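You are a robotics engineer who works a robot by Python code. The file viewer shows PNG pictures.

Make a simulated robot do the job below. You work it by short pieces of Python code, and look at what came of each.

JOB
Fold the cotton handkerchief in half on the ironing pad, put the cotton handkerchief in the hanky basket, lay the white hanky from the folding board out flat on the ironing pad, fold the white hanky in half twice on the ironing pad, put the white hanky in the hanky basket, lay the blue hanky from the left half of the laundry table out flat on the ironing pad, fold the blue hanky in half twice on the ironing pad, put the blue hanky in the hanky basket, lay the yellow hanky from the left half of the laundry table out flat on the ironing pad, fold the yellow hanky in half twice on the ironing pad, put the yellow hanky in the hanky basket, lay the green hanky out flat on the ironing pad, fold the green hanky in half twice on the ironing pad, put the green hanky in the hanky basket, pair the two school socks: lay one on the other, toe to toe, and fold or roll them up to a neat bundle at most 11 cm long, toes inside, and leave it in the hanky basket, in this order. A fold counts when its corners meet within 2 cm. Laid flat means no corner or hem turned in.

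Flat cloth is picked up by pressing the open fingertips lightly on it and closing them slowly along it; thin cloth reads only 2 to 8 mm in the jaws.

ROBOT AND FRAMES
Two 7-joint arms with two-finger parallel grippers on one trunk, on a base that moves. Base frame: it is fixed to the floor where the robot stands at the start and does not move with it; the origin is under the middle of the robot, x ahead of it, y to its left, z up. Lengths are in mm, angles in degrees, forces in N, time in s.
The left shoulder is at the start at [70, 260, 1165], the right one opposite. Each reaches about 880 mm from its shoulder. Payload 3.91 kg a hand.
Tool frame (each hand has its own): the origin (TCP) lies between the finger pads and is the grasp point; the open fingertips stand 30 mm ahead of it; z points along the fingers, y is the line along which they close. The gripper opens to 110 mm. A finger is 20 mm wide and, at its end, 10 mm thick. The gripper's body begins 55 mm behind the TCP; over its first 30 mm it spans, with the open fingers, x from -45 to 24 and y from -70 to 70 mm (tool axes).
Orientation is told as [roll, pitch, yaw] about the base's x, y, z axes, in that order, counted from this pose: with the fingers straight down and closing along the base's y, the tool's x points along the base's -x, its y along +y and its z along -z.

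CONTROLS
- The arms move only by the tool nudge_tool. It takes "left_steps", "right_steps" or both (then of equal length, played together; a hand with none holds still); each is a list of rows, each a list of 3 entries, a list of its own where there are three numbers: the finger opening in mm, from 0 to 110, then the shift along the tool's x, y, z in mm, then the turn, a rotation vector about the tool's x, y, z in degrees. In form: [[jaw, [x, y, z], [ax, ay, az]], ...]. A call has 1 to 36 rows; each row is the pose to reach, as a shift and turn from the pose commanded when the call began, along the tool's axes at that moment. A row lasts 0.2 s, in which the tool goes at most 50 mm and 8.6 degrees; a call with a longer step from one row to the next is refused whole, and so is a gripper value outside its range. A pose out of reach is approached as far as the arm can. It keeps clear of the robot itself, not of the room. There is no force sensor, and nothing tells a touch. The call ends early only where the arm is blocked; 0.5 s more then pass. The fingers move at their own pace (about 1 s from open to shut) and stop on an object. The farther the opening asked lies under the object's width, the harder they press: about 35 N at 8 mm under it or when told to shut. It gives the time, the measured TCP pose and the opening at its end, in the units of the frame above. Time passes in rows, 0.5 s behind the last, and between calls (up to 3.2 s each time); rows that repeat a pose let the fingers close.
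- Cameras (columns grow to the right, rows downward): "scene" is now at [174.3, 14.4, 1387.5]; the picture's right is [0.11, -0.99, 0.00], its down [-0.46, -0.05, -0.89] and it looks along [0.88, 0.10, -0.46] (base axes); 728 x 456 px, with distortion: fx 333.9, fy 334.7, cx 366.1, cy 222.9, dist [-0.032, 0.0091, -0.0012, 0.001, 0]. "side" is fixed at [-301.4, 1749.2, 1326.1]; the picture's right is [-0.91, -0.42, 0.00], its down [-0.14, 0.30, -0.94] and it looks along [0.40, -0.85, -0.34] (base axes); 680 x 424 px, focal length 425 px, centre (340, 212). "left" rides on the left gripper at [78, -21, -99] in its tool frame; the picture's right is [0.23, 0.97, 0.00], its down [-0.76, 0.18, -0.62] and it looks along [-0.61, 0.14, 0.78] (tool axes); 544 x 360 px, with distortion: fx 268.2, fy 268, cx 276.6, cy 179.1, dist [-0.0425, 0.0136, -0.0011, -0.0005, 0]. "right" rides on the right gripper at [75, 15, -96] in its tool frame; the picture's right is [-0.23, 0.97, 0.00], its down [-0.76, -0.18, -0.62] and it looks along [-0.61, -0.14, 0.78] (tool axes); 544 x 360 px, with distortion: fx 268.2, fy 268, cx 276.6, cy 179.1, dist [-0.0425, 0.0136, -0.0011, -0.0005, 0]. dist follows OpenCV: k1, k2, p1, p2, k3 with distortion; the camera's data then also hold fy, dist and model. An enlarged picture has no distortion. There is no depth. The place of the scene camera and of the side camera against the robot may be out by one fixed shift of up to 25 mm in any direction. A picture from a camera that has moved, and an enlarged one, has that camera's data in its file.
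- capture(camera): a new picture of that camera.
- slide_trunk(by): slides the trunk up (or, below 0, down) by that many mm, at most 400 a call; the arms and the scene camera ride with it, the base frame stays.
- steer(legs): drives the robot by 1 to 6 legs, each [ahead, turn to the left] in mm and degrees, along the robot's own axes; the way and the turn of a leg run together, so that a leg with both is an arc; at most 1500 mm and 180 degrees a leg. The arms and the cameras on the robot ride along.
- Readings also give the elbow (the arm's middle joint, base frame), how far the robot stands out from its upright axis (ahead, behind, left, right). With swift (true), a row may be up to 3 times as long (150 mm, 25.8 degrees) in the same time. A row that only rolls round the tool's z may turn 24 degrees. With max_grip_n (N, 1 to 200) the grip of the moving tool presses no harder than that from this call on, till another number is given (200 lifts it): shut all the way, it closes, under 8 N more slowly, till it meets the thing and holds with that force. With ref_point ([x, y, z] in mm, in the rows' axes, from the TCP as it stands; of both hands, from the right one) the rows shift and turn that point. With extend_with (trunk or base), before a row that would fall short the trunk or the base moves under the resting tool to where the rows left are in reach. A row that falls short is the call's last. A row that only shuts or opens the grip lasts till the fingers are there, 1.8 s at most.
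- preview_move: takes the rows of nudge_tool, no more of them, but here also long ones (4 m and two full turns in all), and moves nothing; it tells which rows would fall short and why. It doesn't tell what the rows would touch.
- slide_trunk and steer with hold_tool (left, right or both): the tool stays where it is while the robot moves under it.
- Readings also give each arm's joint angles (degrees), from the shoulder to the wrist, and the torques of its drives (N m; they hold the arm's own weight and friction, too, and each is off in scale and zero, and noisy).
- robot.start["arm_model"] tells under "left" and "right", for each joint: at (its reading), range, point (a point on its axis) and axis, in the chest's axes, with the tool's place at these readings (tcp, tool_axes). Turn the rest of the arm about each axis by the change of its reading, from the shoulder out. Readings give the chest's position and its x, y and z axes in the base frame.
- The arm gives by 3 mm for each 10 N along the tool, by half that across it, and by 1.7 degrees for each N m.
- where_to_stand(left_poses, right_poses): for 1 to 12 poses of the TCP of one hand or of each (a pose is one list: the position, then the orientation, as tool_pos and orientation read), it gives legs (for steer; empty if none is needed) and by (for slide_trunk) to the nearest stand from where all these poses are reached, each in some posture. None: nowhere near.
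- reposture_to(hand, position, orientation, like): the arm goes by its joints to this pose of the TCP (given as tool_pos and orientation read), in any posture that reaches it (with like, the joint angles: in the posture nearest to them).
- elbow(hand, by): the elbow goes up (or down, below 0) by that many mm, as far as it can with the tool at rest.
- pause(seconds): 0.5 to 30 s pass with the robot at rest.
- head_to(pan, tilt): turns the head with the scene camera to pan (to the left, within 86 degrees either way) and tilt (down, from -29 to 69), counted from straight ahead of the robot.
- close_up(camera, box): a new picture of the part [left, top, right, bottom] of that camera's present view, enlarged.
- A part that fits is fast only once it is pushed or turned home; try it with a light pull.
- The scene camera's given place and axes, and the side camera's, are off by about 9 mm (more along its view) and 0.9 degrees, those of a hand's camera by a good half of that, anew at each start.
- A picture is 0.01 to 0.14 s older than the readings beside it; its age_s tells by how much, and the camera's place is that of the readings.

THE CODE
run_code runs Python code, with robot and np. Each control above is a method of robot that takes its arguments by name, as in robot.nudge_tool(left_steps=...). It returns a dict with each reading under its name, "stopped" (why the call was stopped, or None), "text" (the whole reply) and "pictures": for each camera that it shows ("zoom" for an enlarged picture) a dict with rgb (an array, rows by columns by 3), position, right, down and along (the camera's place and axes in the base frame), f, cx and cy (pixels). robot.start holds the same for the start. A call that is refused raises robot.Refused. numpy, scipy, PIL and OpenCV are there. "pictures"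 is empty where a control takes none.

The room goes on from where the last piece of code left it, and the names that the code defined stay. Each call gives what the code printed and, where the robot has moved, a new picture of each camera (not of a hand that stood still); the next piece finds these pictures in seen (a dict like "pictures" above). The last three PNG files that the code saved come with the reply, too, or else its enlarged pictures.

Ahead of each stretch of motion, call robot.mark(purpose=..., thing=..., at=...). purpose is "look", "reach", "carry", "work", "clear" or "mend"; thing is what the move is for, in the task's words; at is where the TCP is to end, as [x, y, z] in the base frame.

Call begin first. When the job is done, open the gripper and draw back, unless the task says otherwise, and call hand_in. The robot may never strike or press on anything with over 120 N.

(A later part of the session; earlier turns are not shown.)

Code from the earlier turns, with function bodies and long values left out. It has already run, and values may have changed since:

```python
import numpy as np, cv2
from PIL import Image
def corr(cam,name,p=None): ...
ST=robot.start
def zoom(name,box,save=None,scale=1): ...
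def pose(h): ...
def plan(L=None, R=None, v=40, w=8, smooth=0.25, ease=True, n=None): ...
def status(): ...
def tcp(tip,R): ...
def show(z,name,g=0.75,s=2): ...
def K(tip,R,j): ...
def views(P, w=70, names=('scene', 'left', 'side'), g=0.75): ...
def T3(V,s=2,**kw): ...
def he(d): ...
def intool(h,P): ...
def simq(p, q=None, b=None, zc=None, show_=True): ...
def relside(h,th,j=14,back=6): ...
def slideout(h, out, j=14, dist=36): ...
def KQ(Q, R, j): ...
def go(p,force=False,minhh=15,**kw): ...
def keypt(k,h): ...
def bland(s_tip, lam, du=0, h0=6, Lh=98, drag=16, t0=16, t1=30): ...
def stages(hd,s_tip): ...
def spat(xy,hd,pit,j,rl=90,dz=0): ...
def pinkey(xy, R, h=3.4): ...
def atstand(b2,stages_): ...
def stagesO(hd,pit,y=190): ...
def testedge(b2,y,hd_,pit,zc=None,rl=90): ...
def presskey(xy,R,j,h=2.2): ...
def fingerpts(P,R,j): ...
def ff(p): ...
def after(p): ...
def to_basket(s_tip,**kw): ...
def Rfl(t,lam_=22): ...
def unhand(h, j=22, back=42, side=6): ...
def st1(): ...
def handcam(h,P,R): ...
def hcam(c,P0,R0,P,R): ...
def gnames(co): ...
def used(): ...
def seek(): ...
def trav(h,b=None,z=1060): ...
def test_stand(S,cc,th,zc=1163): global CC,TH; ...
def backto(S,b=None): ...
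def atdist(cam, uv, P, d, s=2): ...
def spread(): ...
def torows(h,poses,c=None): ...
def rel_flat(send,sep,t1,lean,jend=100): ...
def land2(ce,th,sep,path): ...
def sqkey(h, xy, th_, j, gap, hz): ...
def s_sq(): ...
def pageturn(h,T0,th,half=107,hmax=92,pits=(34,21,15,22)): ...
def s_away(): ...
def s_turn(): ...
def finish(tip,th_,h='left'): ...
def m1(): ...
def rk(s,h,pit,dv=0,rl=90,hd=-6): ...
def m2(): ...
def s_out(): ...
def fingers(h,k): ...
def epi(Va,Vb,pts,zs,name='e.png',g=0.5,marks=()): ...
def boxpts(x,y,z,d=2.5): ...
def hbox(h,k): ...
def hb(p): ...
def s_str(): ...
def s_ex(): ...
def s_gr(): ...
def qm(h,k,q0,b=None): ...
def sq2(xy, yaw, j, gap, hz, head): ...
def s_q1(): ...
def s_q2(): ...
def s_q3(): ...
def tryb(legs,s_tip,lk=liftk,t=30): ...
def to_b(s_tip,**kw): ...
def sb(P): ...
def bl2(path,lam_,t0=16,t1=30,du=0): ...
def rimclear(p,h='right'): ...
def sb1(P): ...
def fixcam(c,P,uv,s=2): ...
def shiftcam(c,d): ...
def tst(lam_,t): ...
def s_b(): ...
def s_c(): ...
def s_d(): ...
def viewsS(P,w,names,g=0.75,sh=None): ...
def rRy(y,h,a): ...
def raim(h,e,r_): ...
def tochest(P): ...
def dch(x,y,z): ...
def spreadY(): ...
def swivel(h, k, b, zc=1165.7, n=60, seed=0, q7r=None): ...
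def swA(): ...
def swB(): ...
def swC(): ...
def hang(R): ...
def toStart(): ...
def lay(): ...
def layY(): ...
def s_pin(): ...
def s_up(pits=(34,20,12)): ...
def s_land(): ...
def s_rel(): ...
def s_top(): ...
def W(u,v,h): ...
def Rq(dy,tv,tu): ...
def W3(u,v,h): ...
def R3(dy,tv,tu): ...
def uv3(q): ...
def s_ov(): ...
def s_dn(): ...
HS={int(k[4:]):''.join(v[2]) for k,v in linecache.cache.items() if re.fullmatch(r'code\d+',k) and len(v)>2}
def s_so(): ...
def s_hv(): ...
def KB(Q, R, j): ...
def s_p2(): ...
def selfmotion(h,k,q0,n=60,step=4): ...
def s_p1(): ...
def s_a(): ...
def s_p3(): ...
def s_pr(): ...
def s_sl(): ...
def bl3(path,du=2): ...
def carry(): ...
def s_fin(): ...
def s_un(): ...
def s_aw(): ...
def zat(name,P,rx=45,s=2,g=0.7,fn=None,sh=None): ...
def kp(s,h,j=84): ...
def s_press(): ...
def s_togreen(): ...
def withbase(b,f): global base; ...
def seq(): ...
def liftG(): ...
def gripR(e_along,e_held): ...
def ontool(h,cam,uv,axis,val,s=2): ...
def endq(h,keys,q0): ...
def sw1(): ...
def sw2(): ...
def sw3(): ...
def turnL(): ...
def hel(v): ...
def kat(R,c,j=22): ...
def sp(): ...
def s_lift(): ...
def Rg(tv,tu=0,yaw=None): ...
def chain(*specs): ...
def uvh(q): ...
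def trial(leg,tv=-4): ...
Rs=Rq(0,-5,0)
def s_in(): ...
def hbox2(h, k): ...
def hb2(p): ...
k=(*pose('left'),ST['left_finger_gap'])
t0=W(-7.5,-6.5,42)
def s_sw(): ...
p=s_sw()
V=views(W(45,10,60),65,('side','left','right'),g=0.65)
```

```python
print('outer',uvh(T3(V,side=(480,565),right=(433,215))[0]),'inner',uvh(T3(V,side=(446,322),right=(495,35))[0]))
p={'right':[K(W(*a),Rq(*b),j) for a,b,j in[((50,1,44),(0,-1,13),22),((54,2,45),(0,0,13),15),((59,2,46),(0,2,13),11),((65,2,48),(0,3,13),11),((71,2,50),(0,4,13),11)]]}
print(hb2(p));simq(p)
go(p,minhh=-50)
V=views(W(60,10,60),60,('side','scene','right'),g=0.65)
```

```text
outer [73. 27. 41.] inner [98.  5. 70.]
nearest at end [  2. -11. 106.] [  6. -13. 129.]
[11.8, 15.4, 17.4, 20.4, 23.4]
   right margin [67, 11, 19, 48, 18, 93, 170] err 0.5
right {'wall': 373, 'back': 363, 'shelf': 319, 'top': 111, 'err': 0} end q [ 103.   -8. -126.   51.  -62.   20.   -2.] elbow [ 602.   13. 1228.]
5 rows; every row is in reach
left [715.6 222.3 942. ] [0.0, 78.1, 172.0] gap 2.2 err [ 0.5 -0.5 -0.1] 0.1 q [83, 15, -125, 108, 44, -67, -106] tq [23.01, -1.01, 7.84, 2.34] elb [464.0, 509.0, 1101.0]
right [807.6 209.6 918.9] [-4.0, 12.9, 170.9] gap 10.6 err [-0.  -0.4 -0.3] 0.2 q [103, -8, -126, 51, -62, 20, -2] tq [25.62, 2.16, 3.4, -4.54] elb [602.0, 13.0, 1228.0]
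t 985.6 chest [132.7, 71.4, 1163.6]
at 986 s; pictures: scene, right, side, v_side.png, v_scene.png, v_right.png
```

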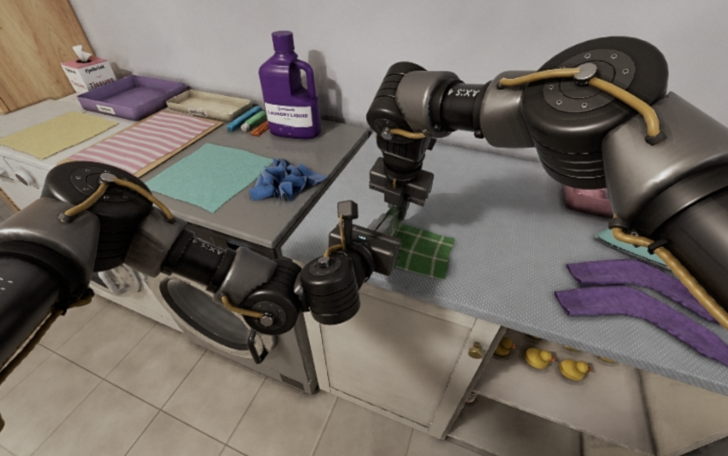

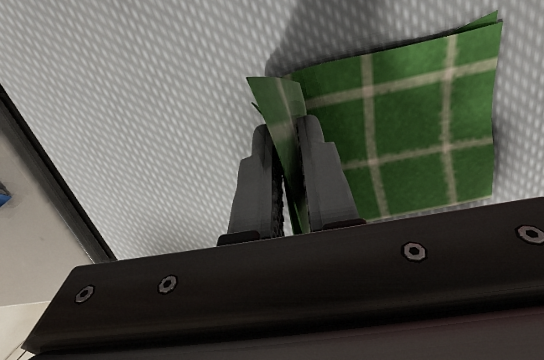

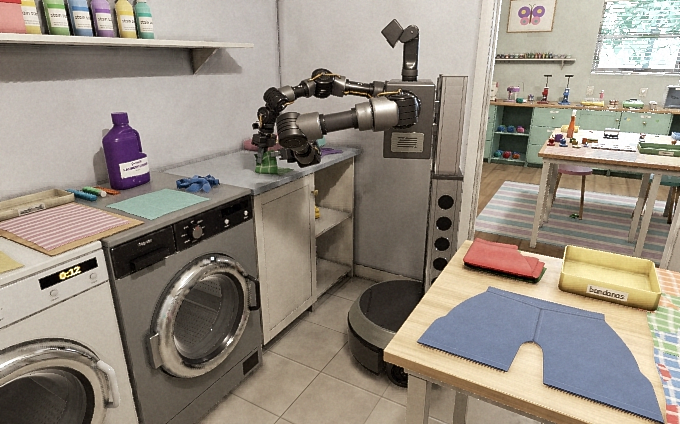

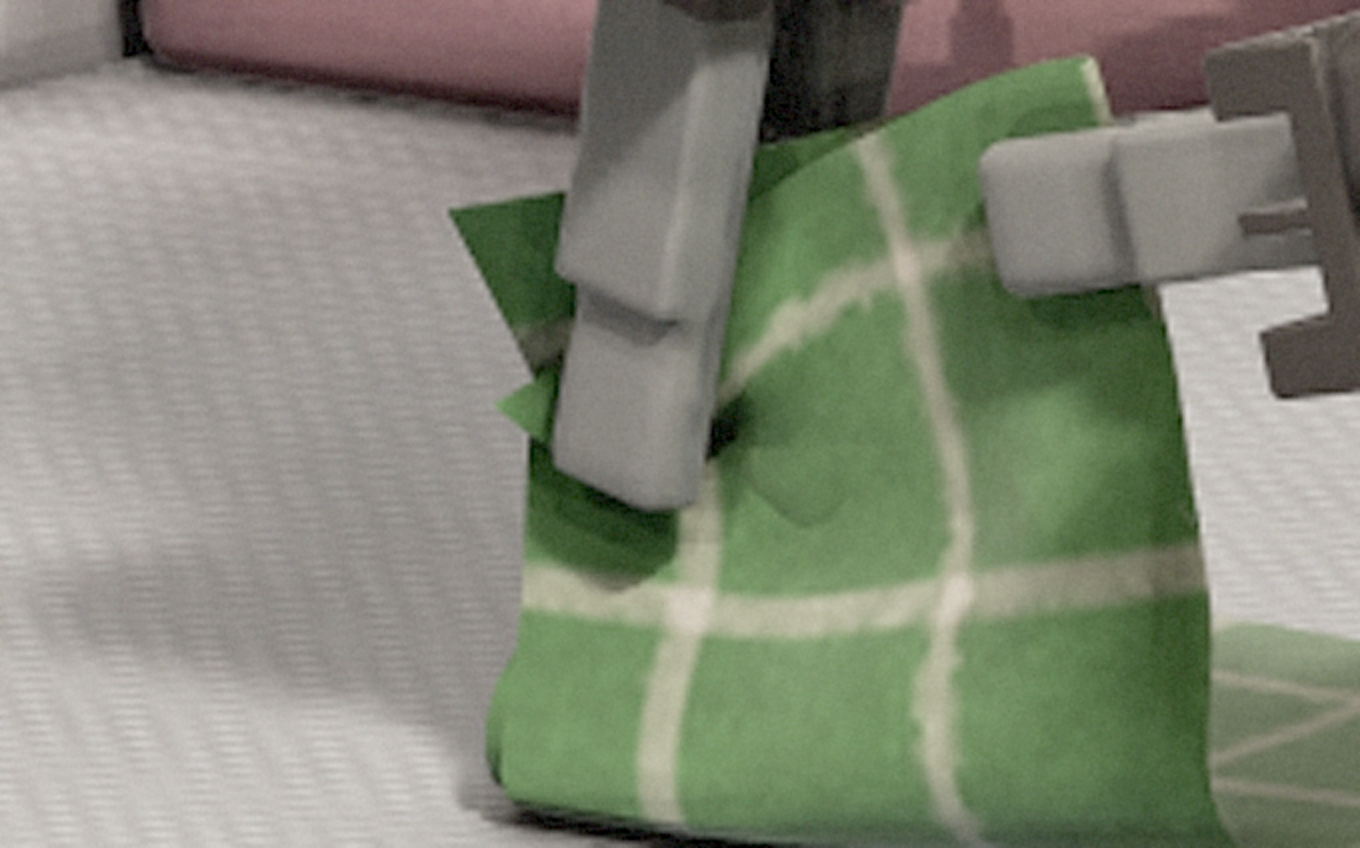

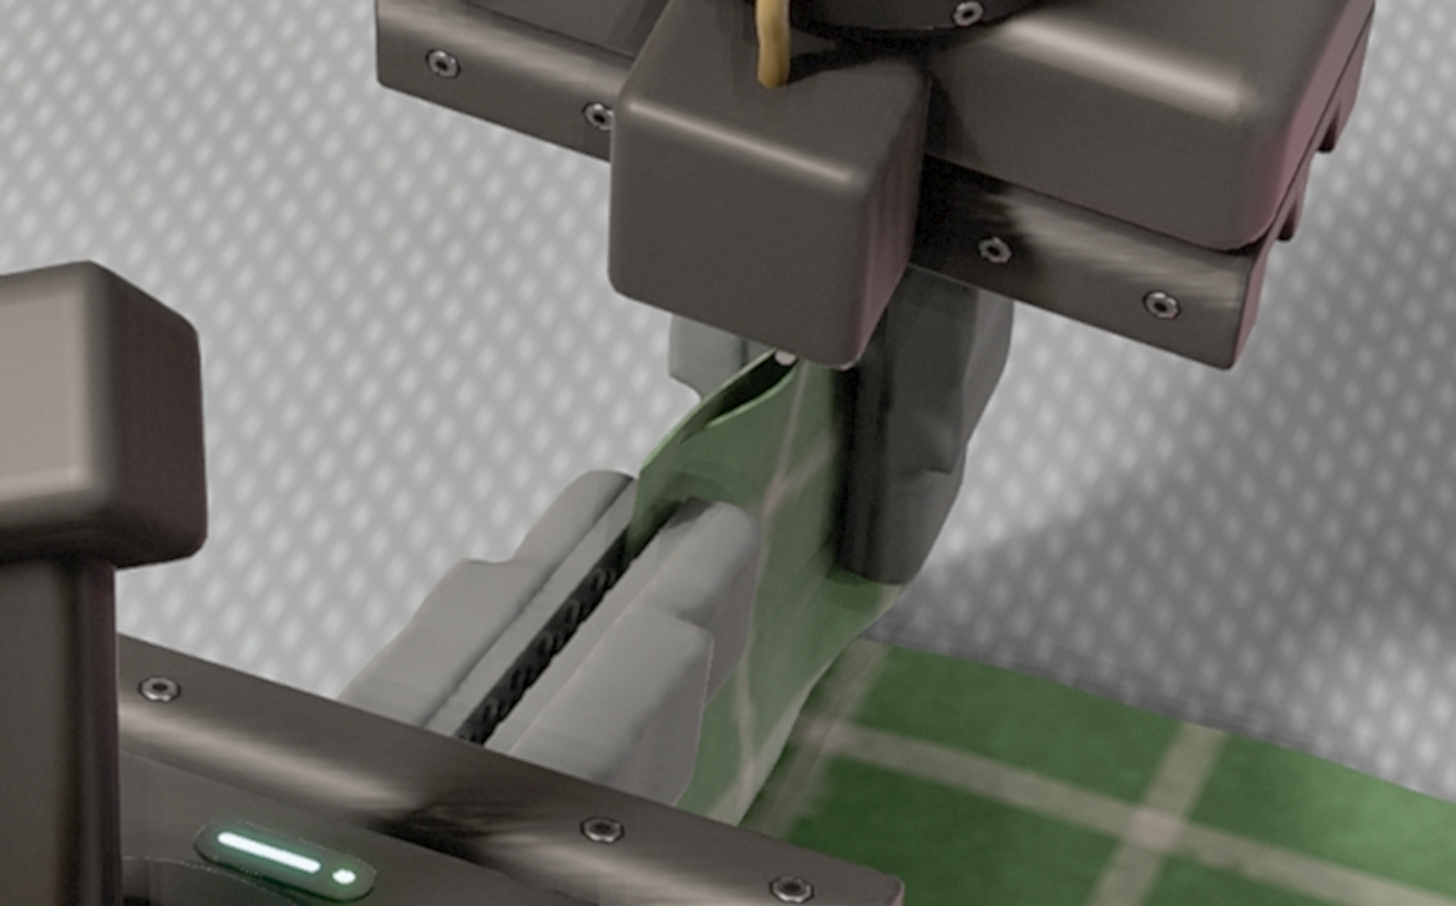

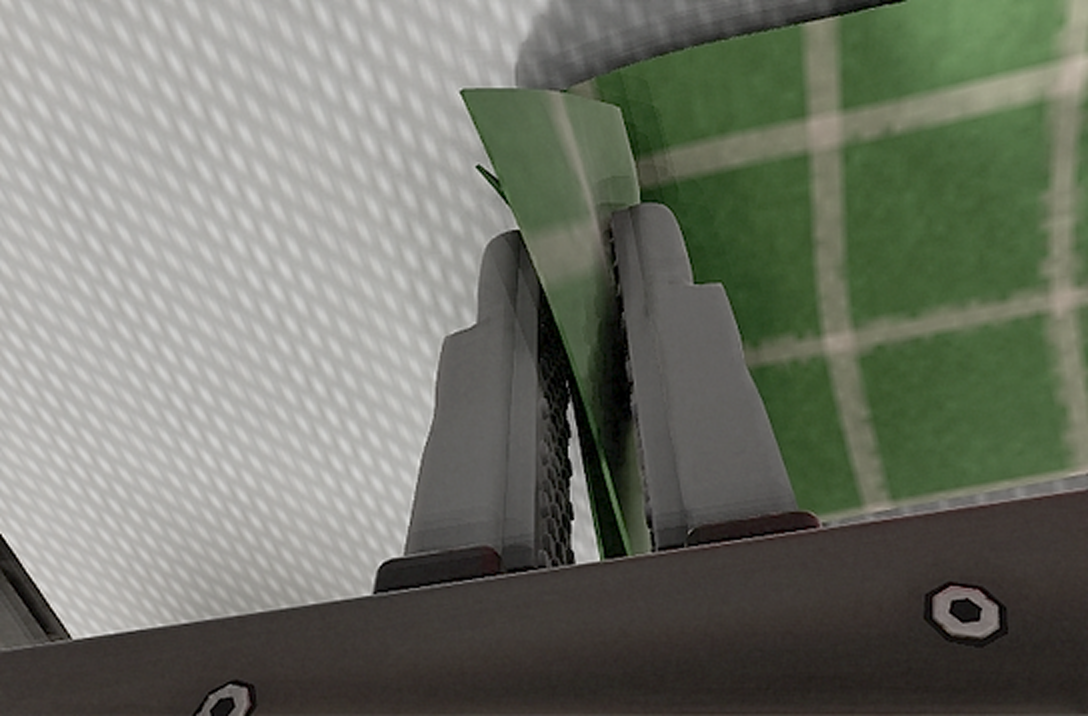

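```python
qo=T3(V,side=(497,405),right=(476,165));qi=T3(V,side=(449,210),right=(461,89))
print('outer',uvh(qo[0]),qo[1],'inner',uvh(qi[0]),qi[1],np.linalg.norm(qo[0]-qi[0]).round(1))
print('in tool',intool('right',qo[0]),intool('right',qi[0]))
Z=views(W(78,10,60),30,('side',),g=0.55)
cr=corr(zoom('right',[225,55,345,134]),'right');show(cr,'r.png',0.5,2)
```

```text
outer [94. 13. 60.] [0.2, 0.2] inner [107.   7.  85.] [0.5, 0.5] 28.9
in tool [ 24.7 -12.5  26.4] [42.7 -7.8  4.3]
at 986 s; pictures: v_side.png, r.png
```

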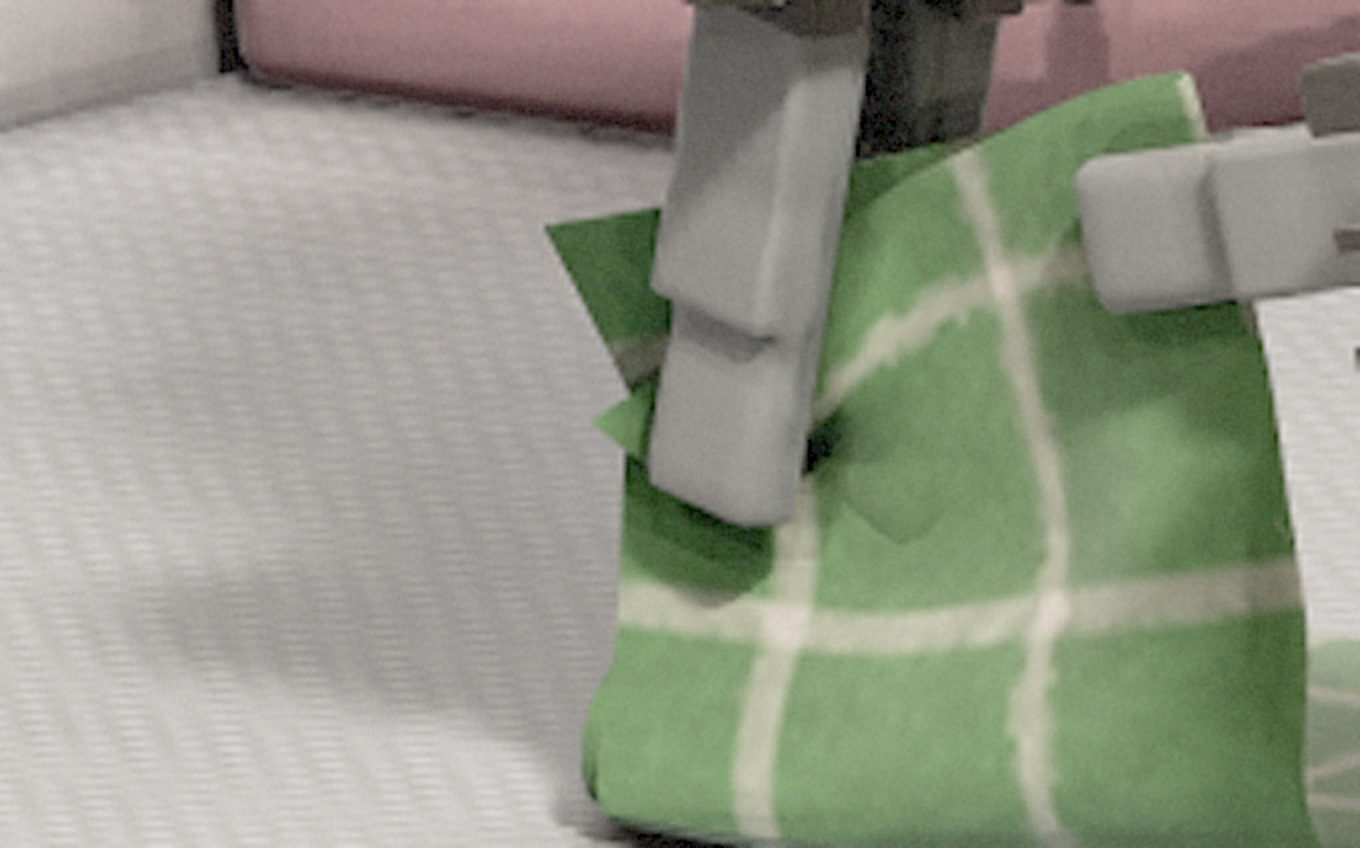

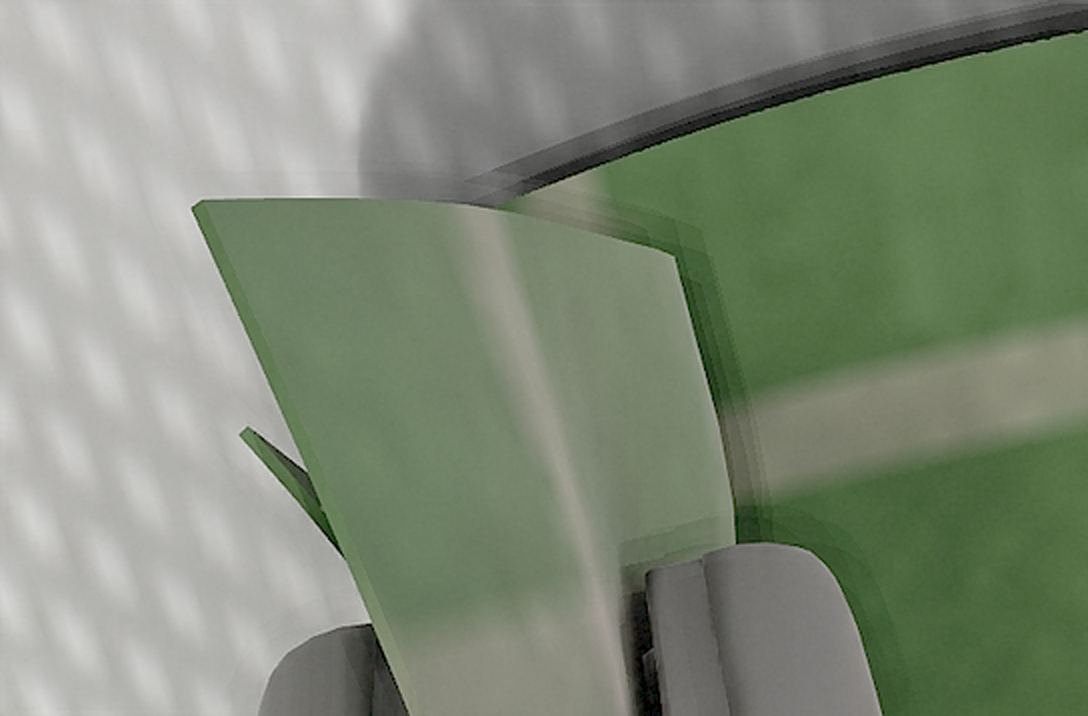

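```python
import inspect
status()
```

```text
left [715.6 222.3 942. ] [0.0, 78.1, 172.0] gap 2.2 err [ 0.5 -0.5 -0.1] 0.1 q [83, 15, -125, 108, 44, -67, -106] tq [23.01, -1.01, 7.84, 2.34] elb [464.0, 509.0, 1101.0]
right [807.6 209.6 918.9] [-4.0, 12.9, 170.9] gap 10.6 err [-0.  -0.4 -0.3] 0.2 q [103, -8, -126, 51, -62, 20, -2] tq [25.62, 2.16, 3.4, -4.54] elb [602.0, 13.0, 1228.0]
t 985.6 chest [132.7, 71.4, 1163.6]
at 986 s; pictures: none, as the robot has not moved
```

```python
V=views(W(90,5,65),60,names=('scene','right','side'))
import linecache
HS=[''.join(v[2]) for k,v in linecache.cache.items() if isinstance(v,tuple) and len(v)==4 and 'robot' in ''.join(v[2]) and not k.endswith('.py')] if False else HS
print(len(HS))
```

```text
549
at 986 s; pictures: v_scene.png, v_right.png, v_side.png
```

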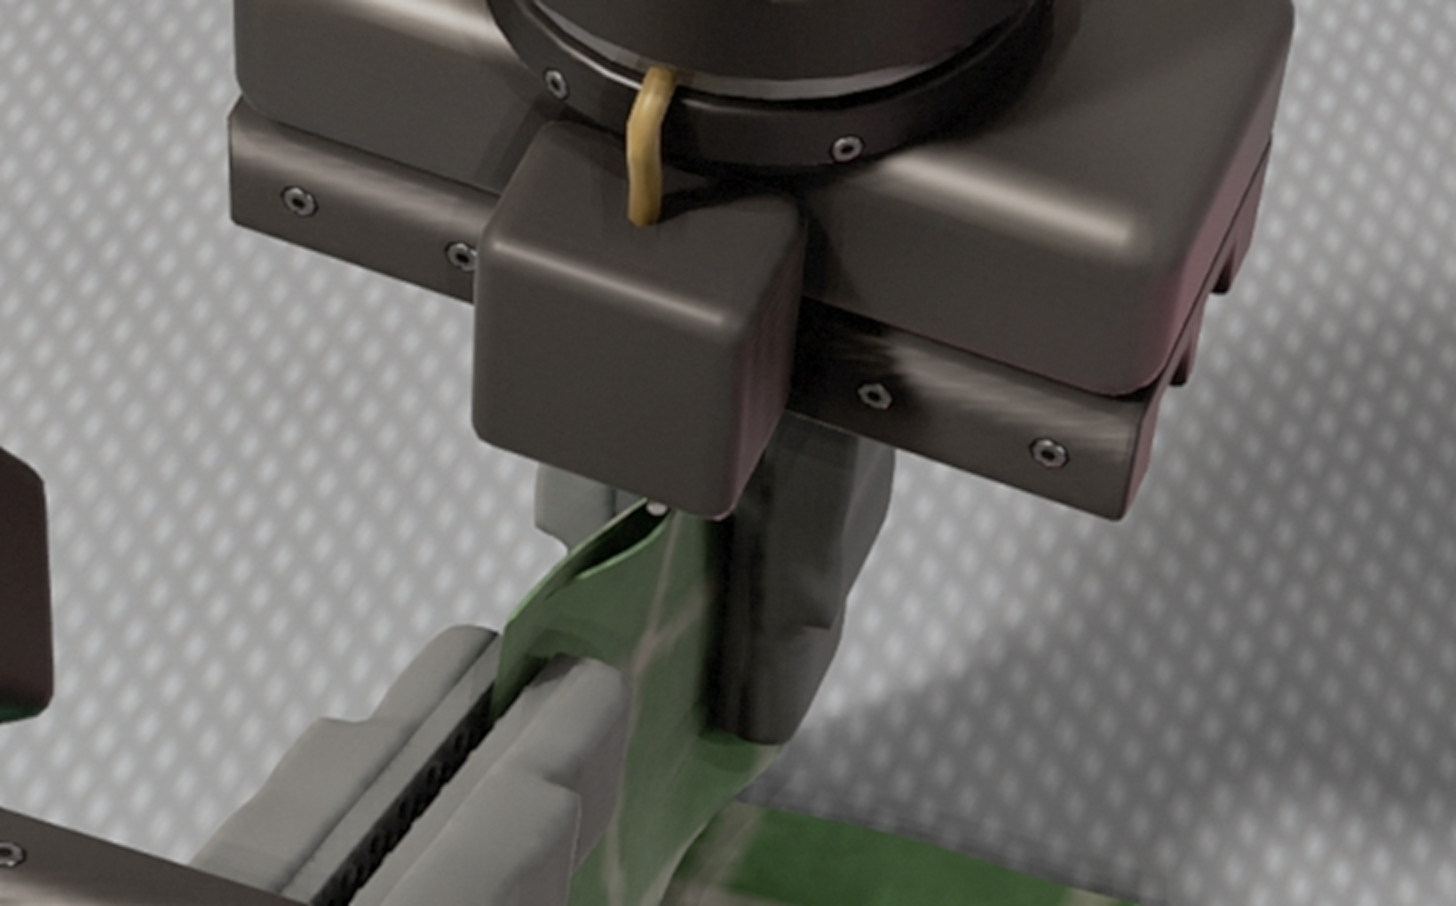

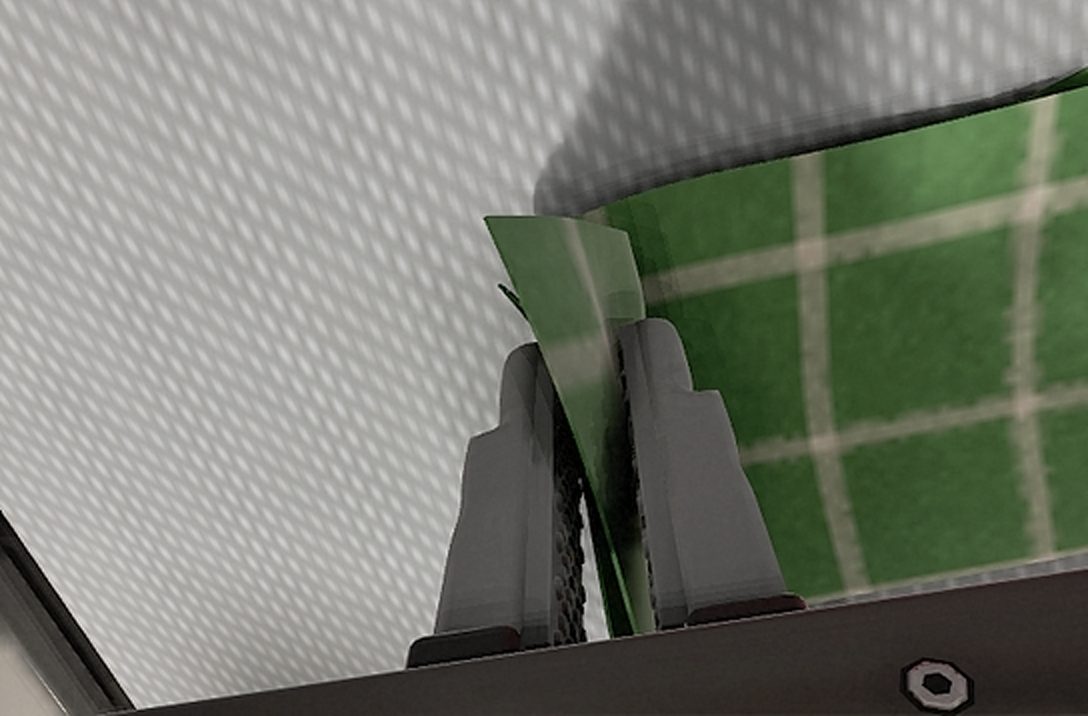

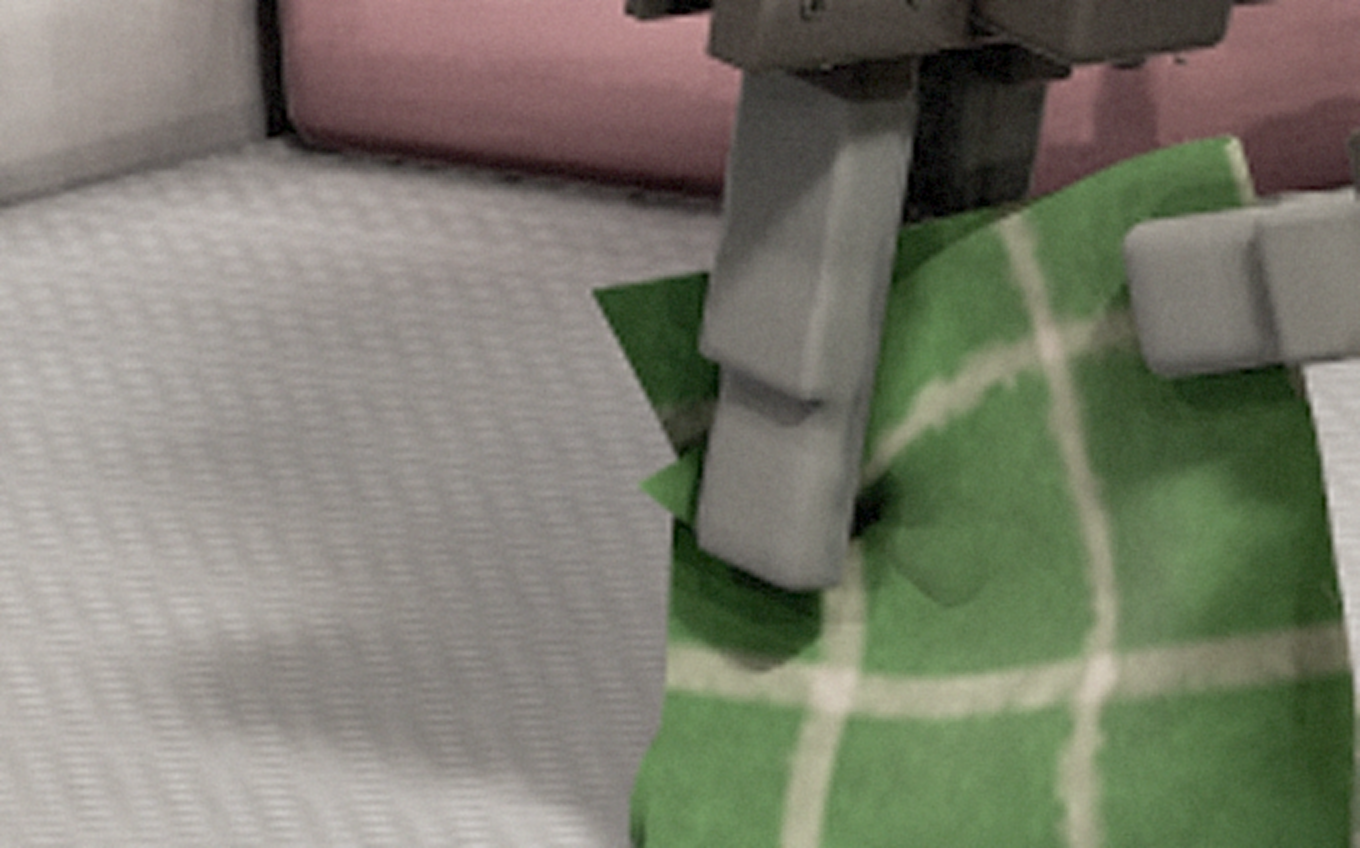

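```python
import linecache
p={'right':[K(W(*a),Rq(*b),j) for a,b,j in[((73,2,53),(0,4,13),11),((76,2,57),(0,4,13),11),((78.5,2,61),(0,4,13),11),((80,2,64),(0,4,13),11)]]}
print(hb2(p));simq(p)
robot.mark(purpose='mend',thing='green hanky: stroke out the pleat',at=[float(x) for x in p['right'][-1][0].round(0)])
go(p,minhh=-50)
V=views(W(85,8,68),50,('side','left','right'),g=0.6)
```

```text
nearest at end [  2. -11. 106.] [ 15. -13. 143.]
[26.7, 31.4, 36.0, 39.3]
   right margin [66, 14, 20, 46, 22, 92, 168] err 0.1
right {'wall': 373, 'back': 354, 'shelf': 307, 'top': 117, 'err': 0} end q [ 104.   -9. -127.   48.  -62.   23.   -4.] elbow [ 599.   17. 1232.]
4 rows; every row is in reach
left [715.4 222.4 942.2] [0.0, 78.2, 172.0] gap 2.2 err [ 0.3 -0.4  0.1] 0.1 q [83, 15, -125, 108, 44, -67, -106] tq [23.91, -0.18, 8.0, 2.37] elb [464.0, 509.0, 1101.0]
right [816.8 208.2 933. ] [-3.9, 13.0, 170.9] gap 10.6 err [ 0.3 -0.6 -0.2] 0.3 q [104, -9, -127, 48, -63, 23, -4] tq [25.86, 1.55, 2.97, -5.37] elb [598.0, 18.0, 1232.0]
t 986.7 chest [132.5, 71.6, 1163.7]
at 987 s; pictures: scene, right, side, v_side.png, v_left.png, v_right.png
```

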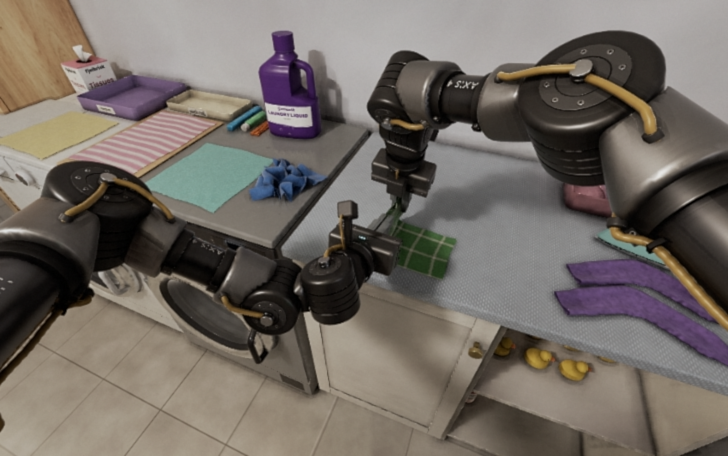

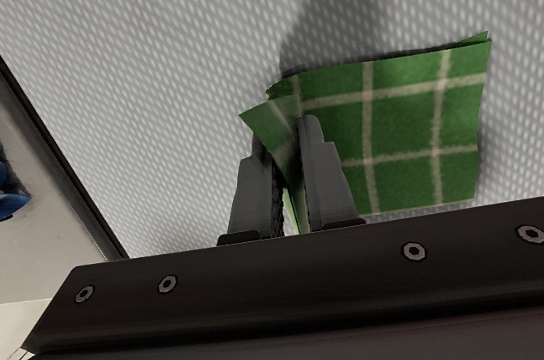

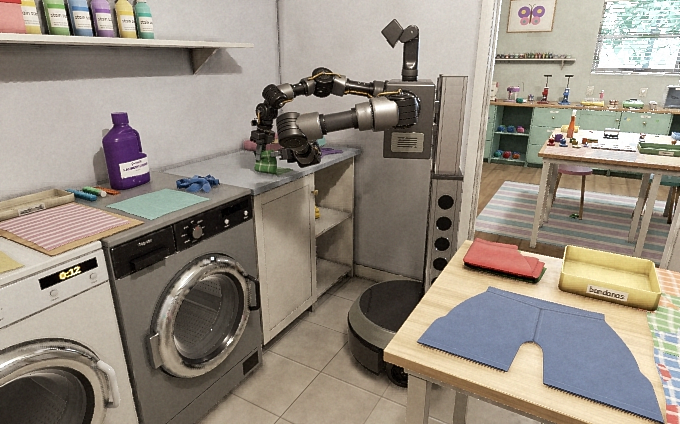

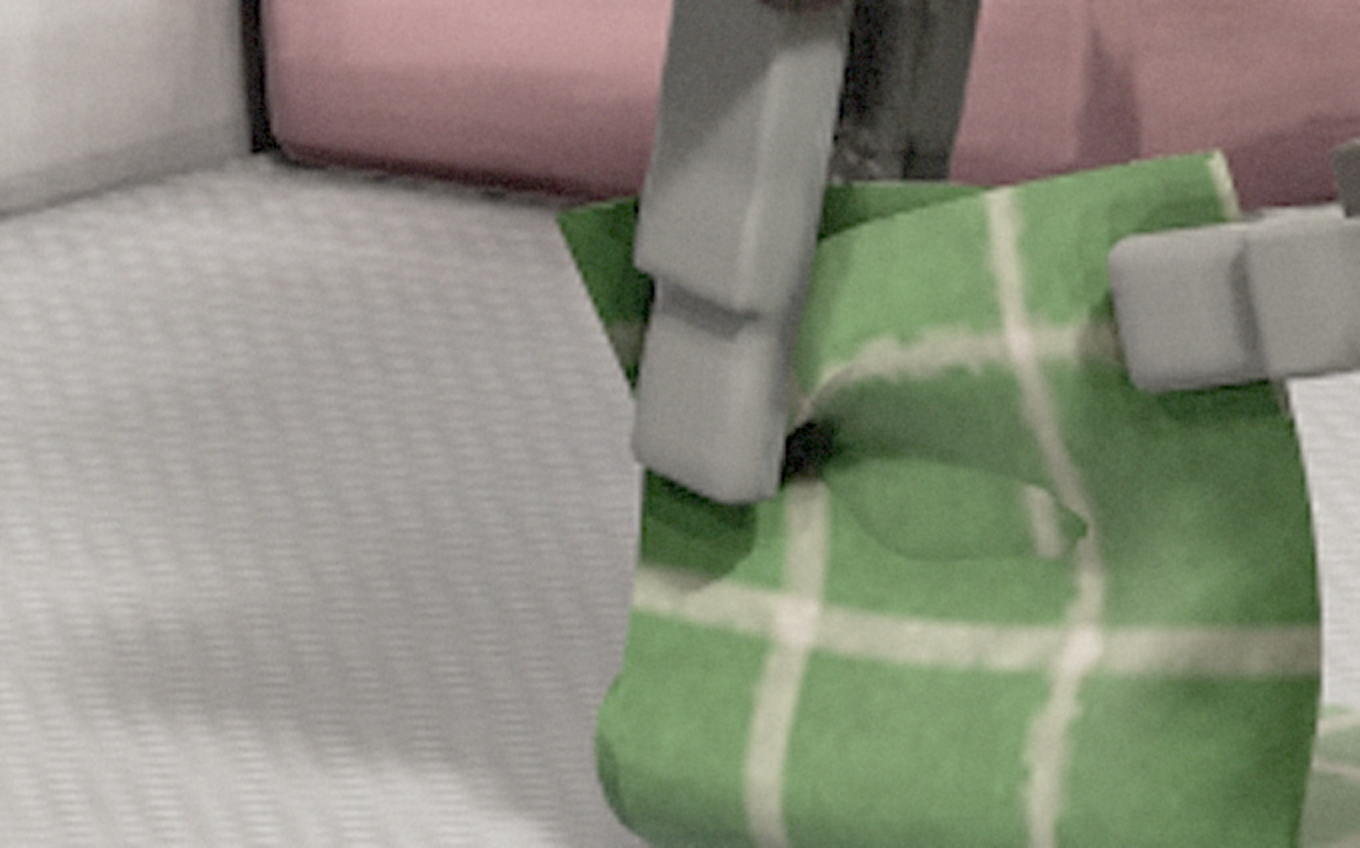

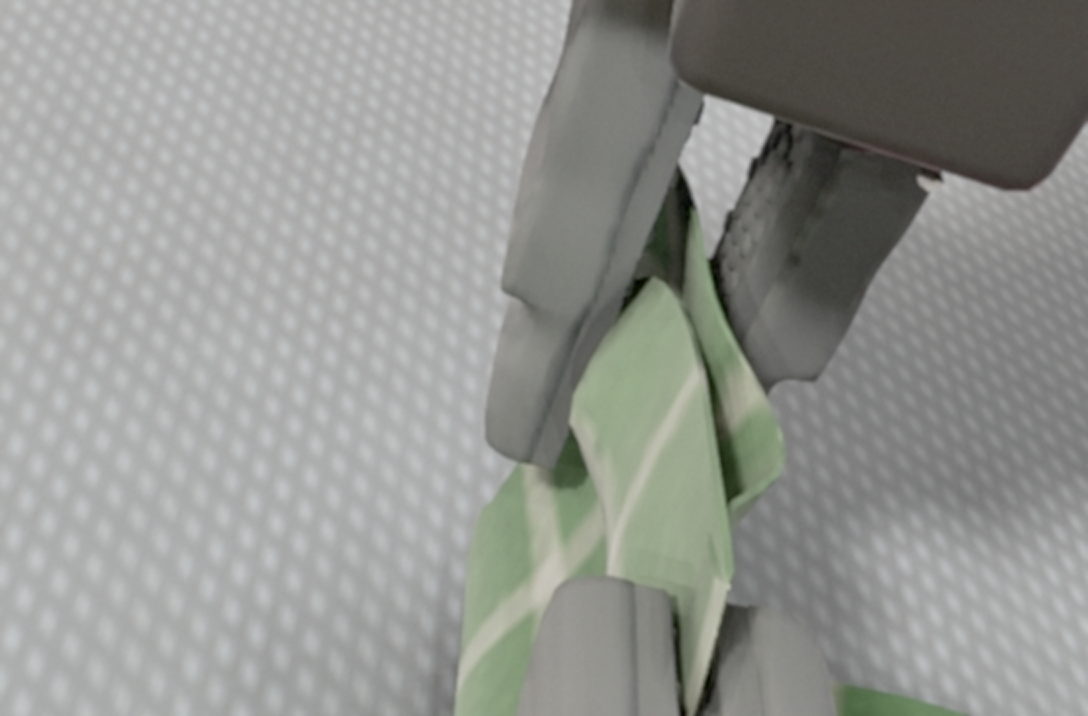

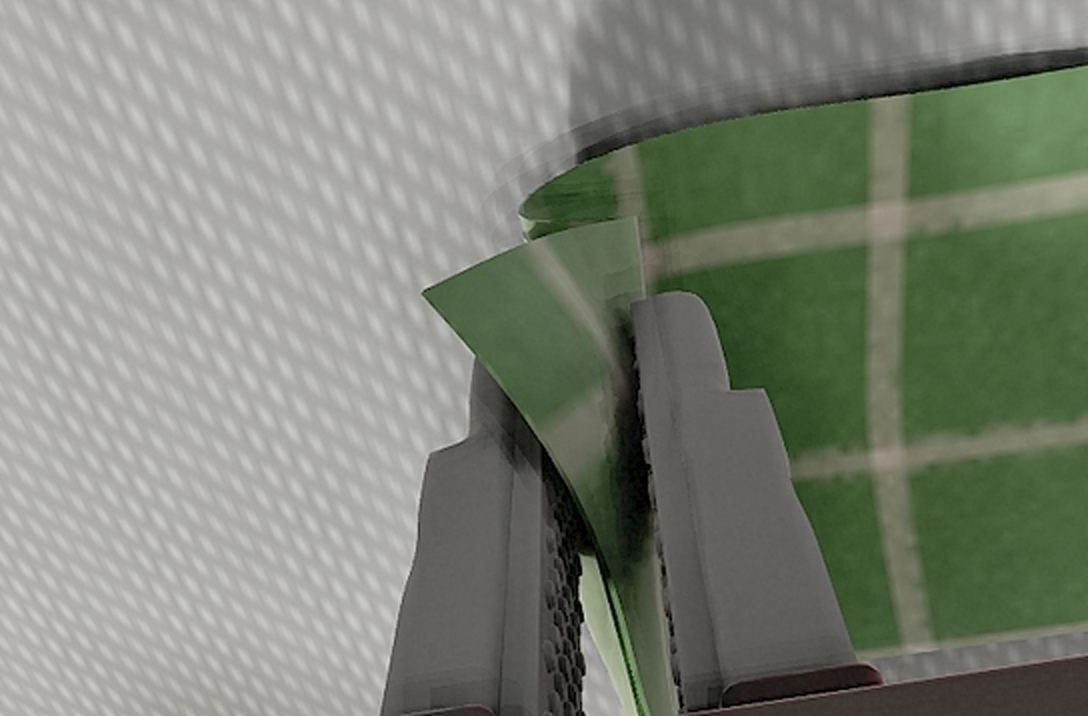

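```python
zl=zat('left',W(85,5,80),rx=45,s=2,g=0.5)
zs=zat('scene',W(85,5,75),rx=35,s=2,g=0.5)
zr=zat('right',W(85,5,75),rx=70,s=2,g=0.45)
print(uvh(T3(V,side=(555,212),right=(421,292))[0]),T3(V,side=(555,212),right=(421,292))[1])
```

```text
[104.  13. 100.] [0.3, 0.3]
at 987 s; pictures: z_left.png, z_scene.png, z_right.png
```

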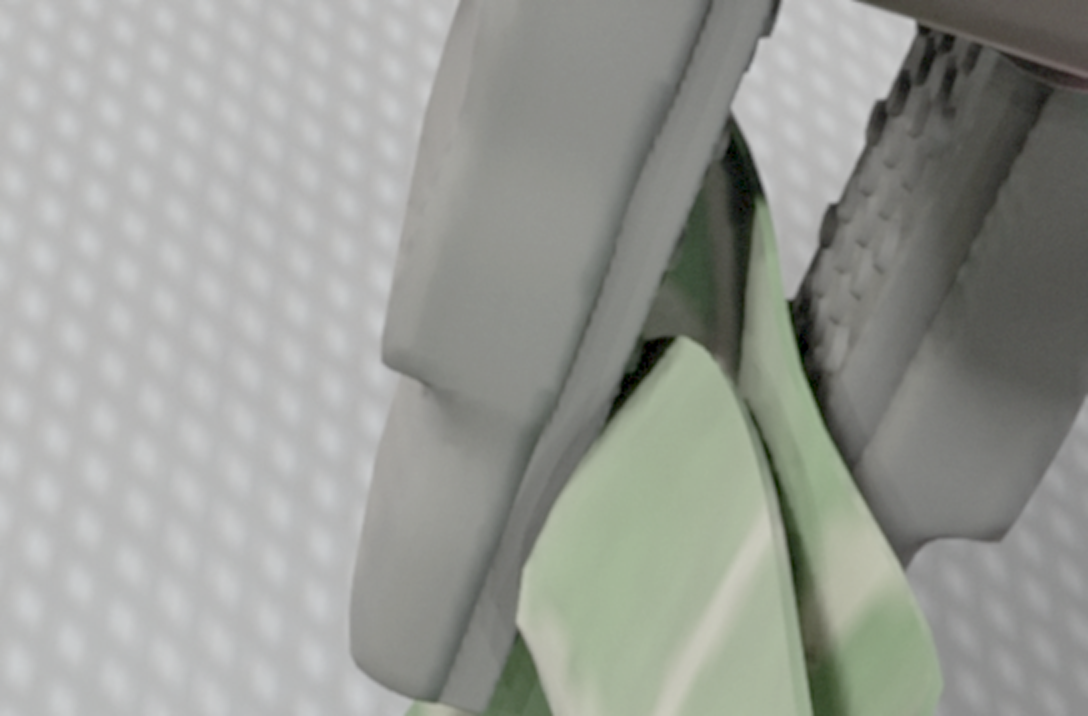

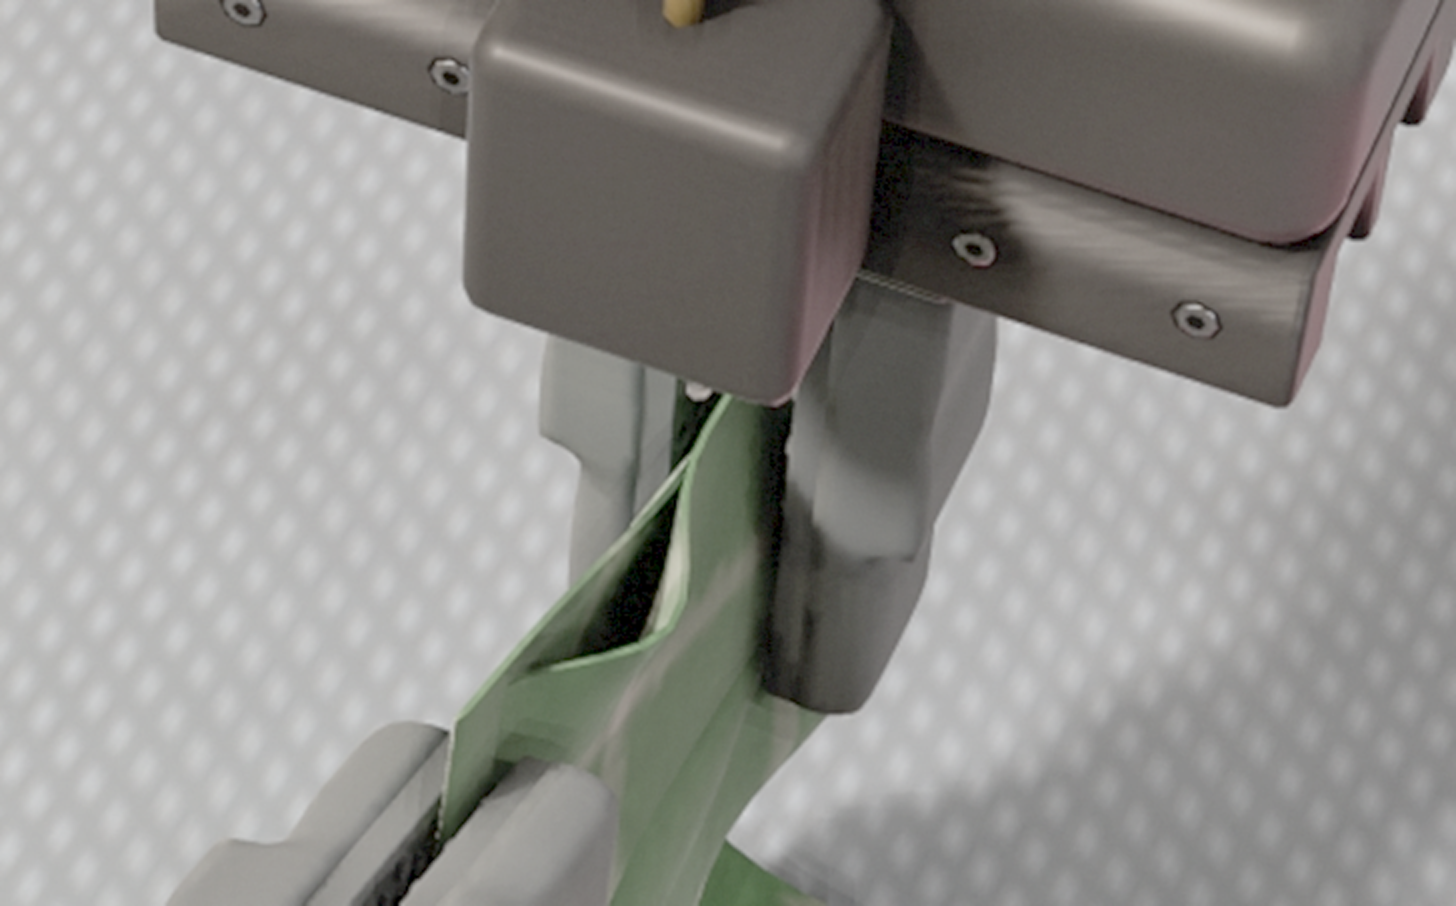

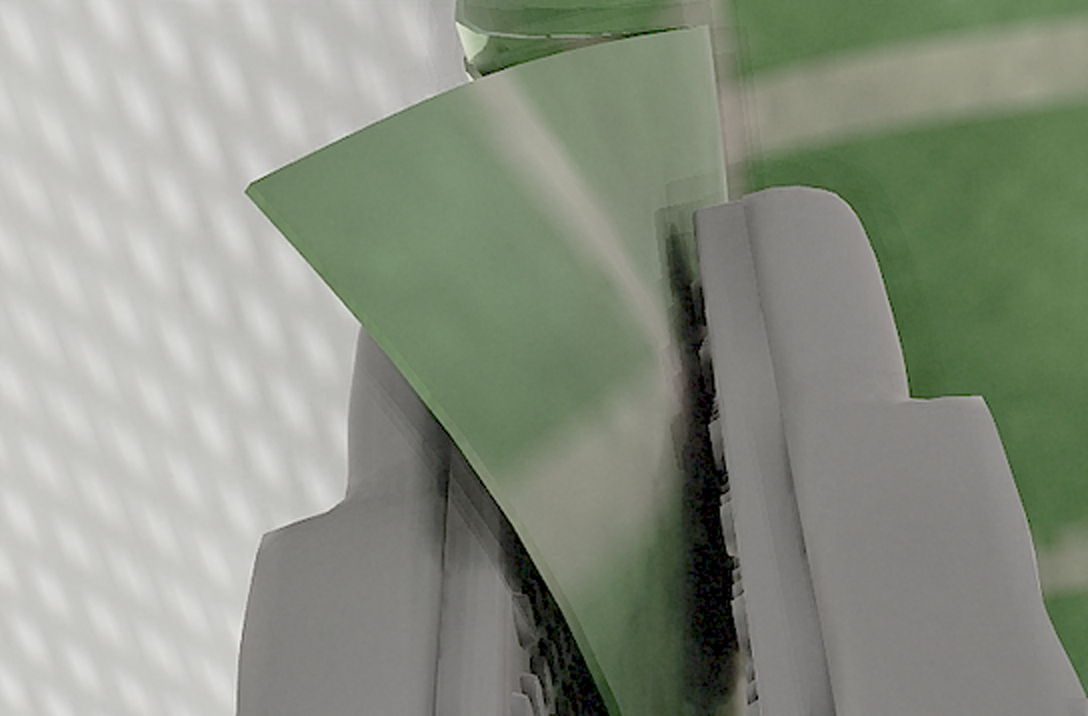

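```python
V=views(W(45,-65,3),85,('scene','right'),g=0.65)
```

```text
at 987 s; pictures: v_scene.png, v_right.png
```

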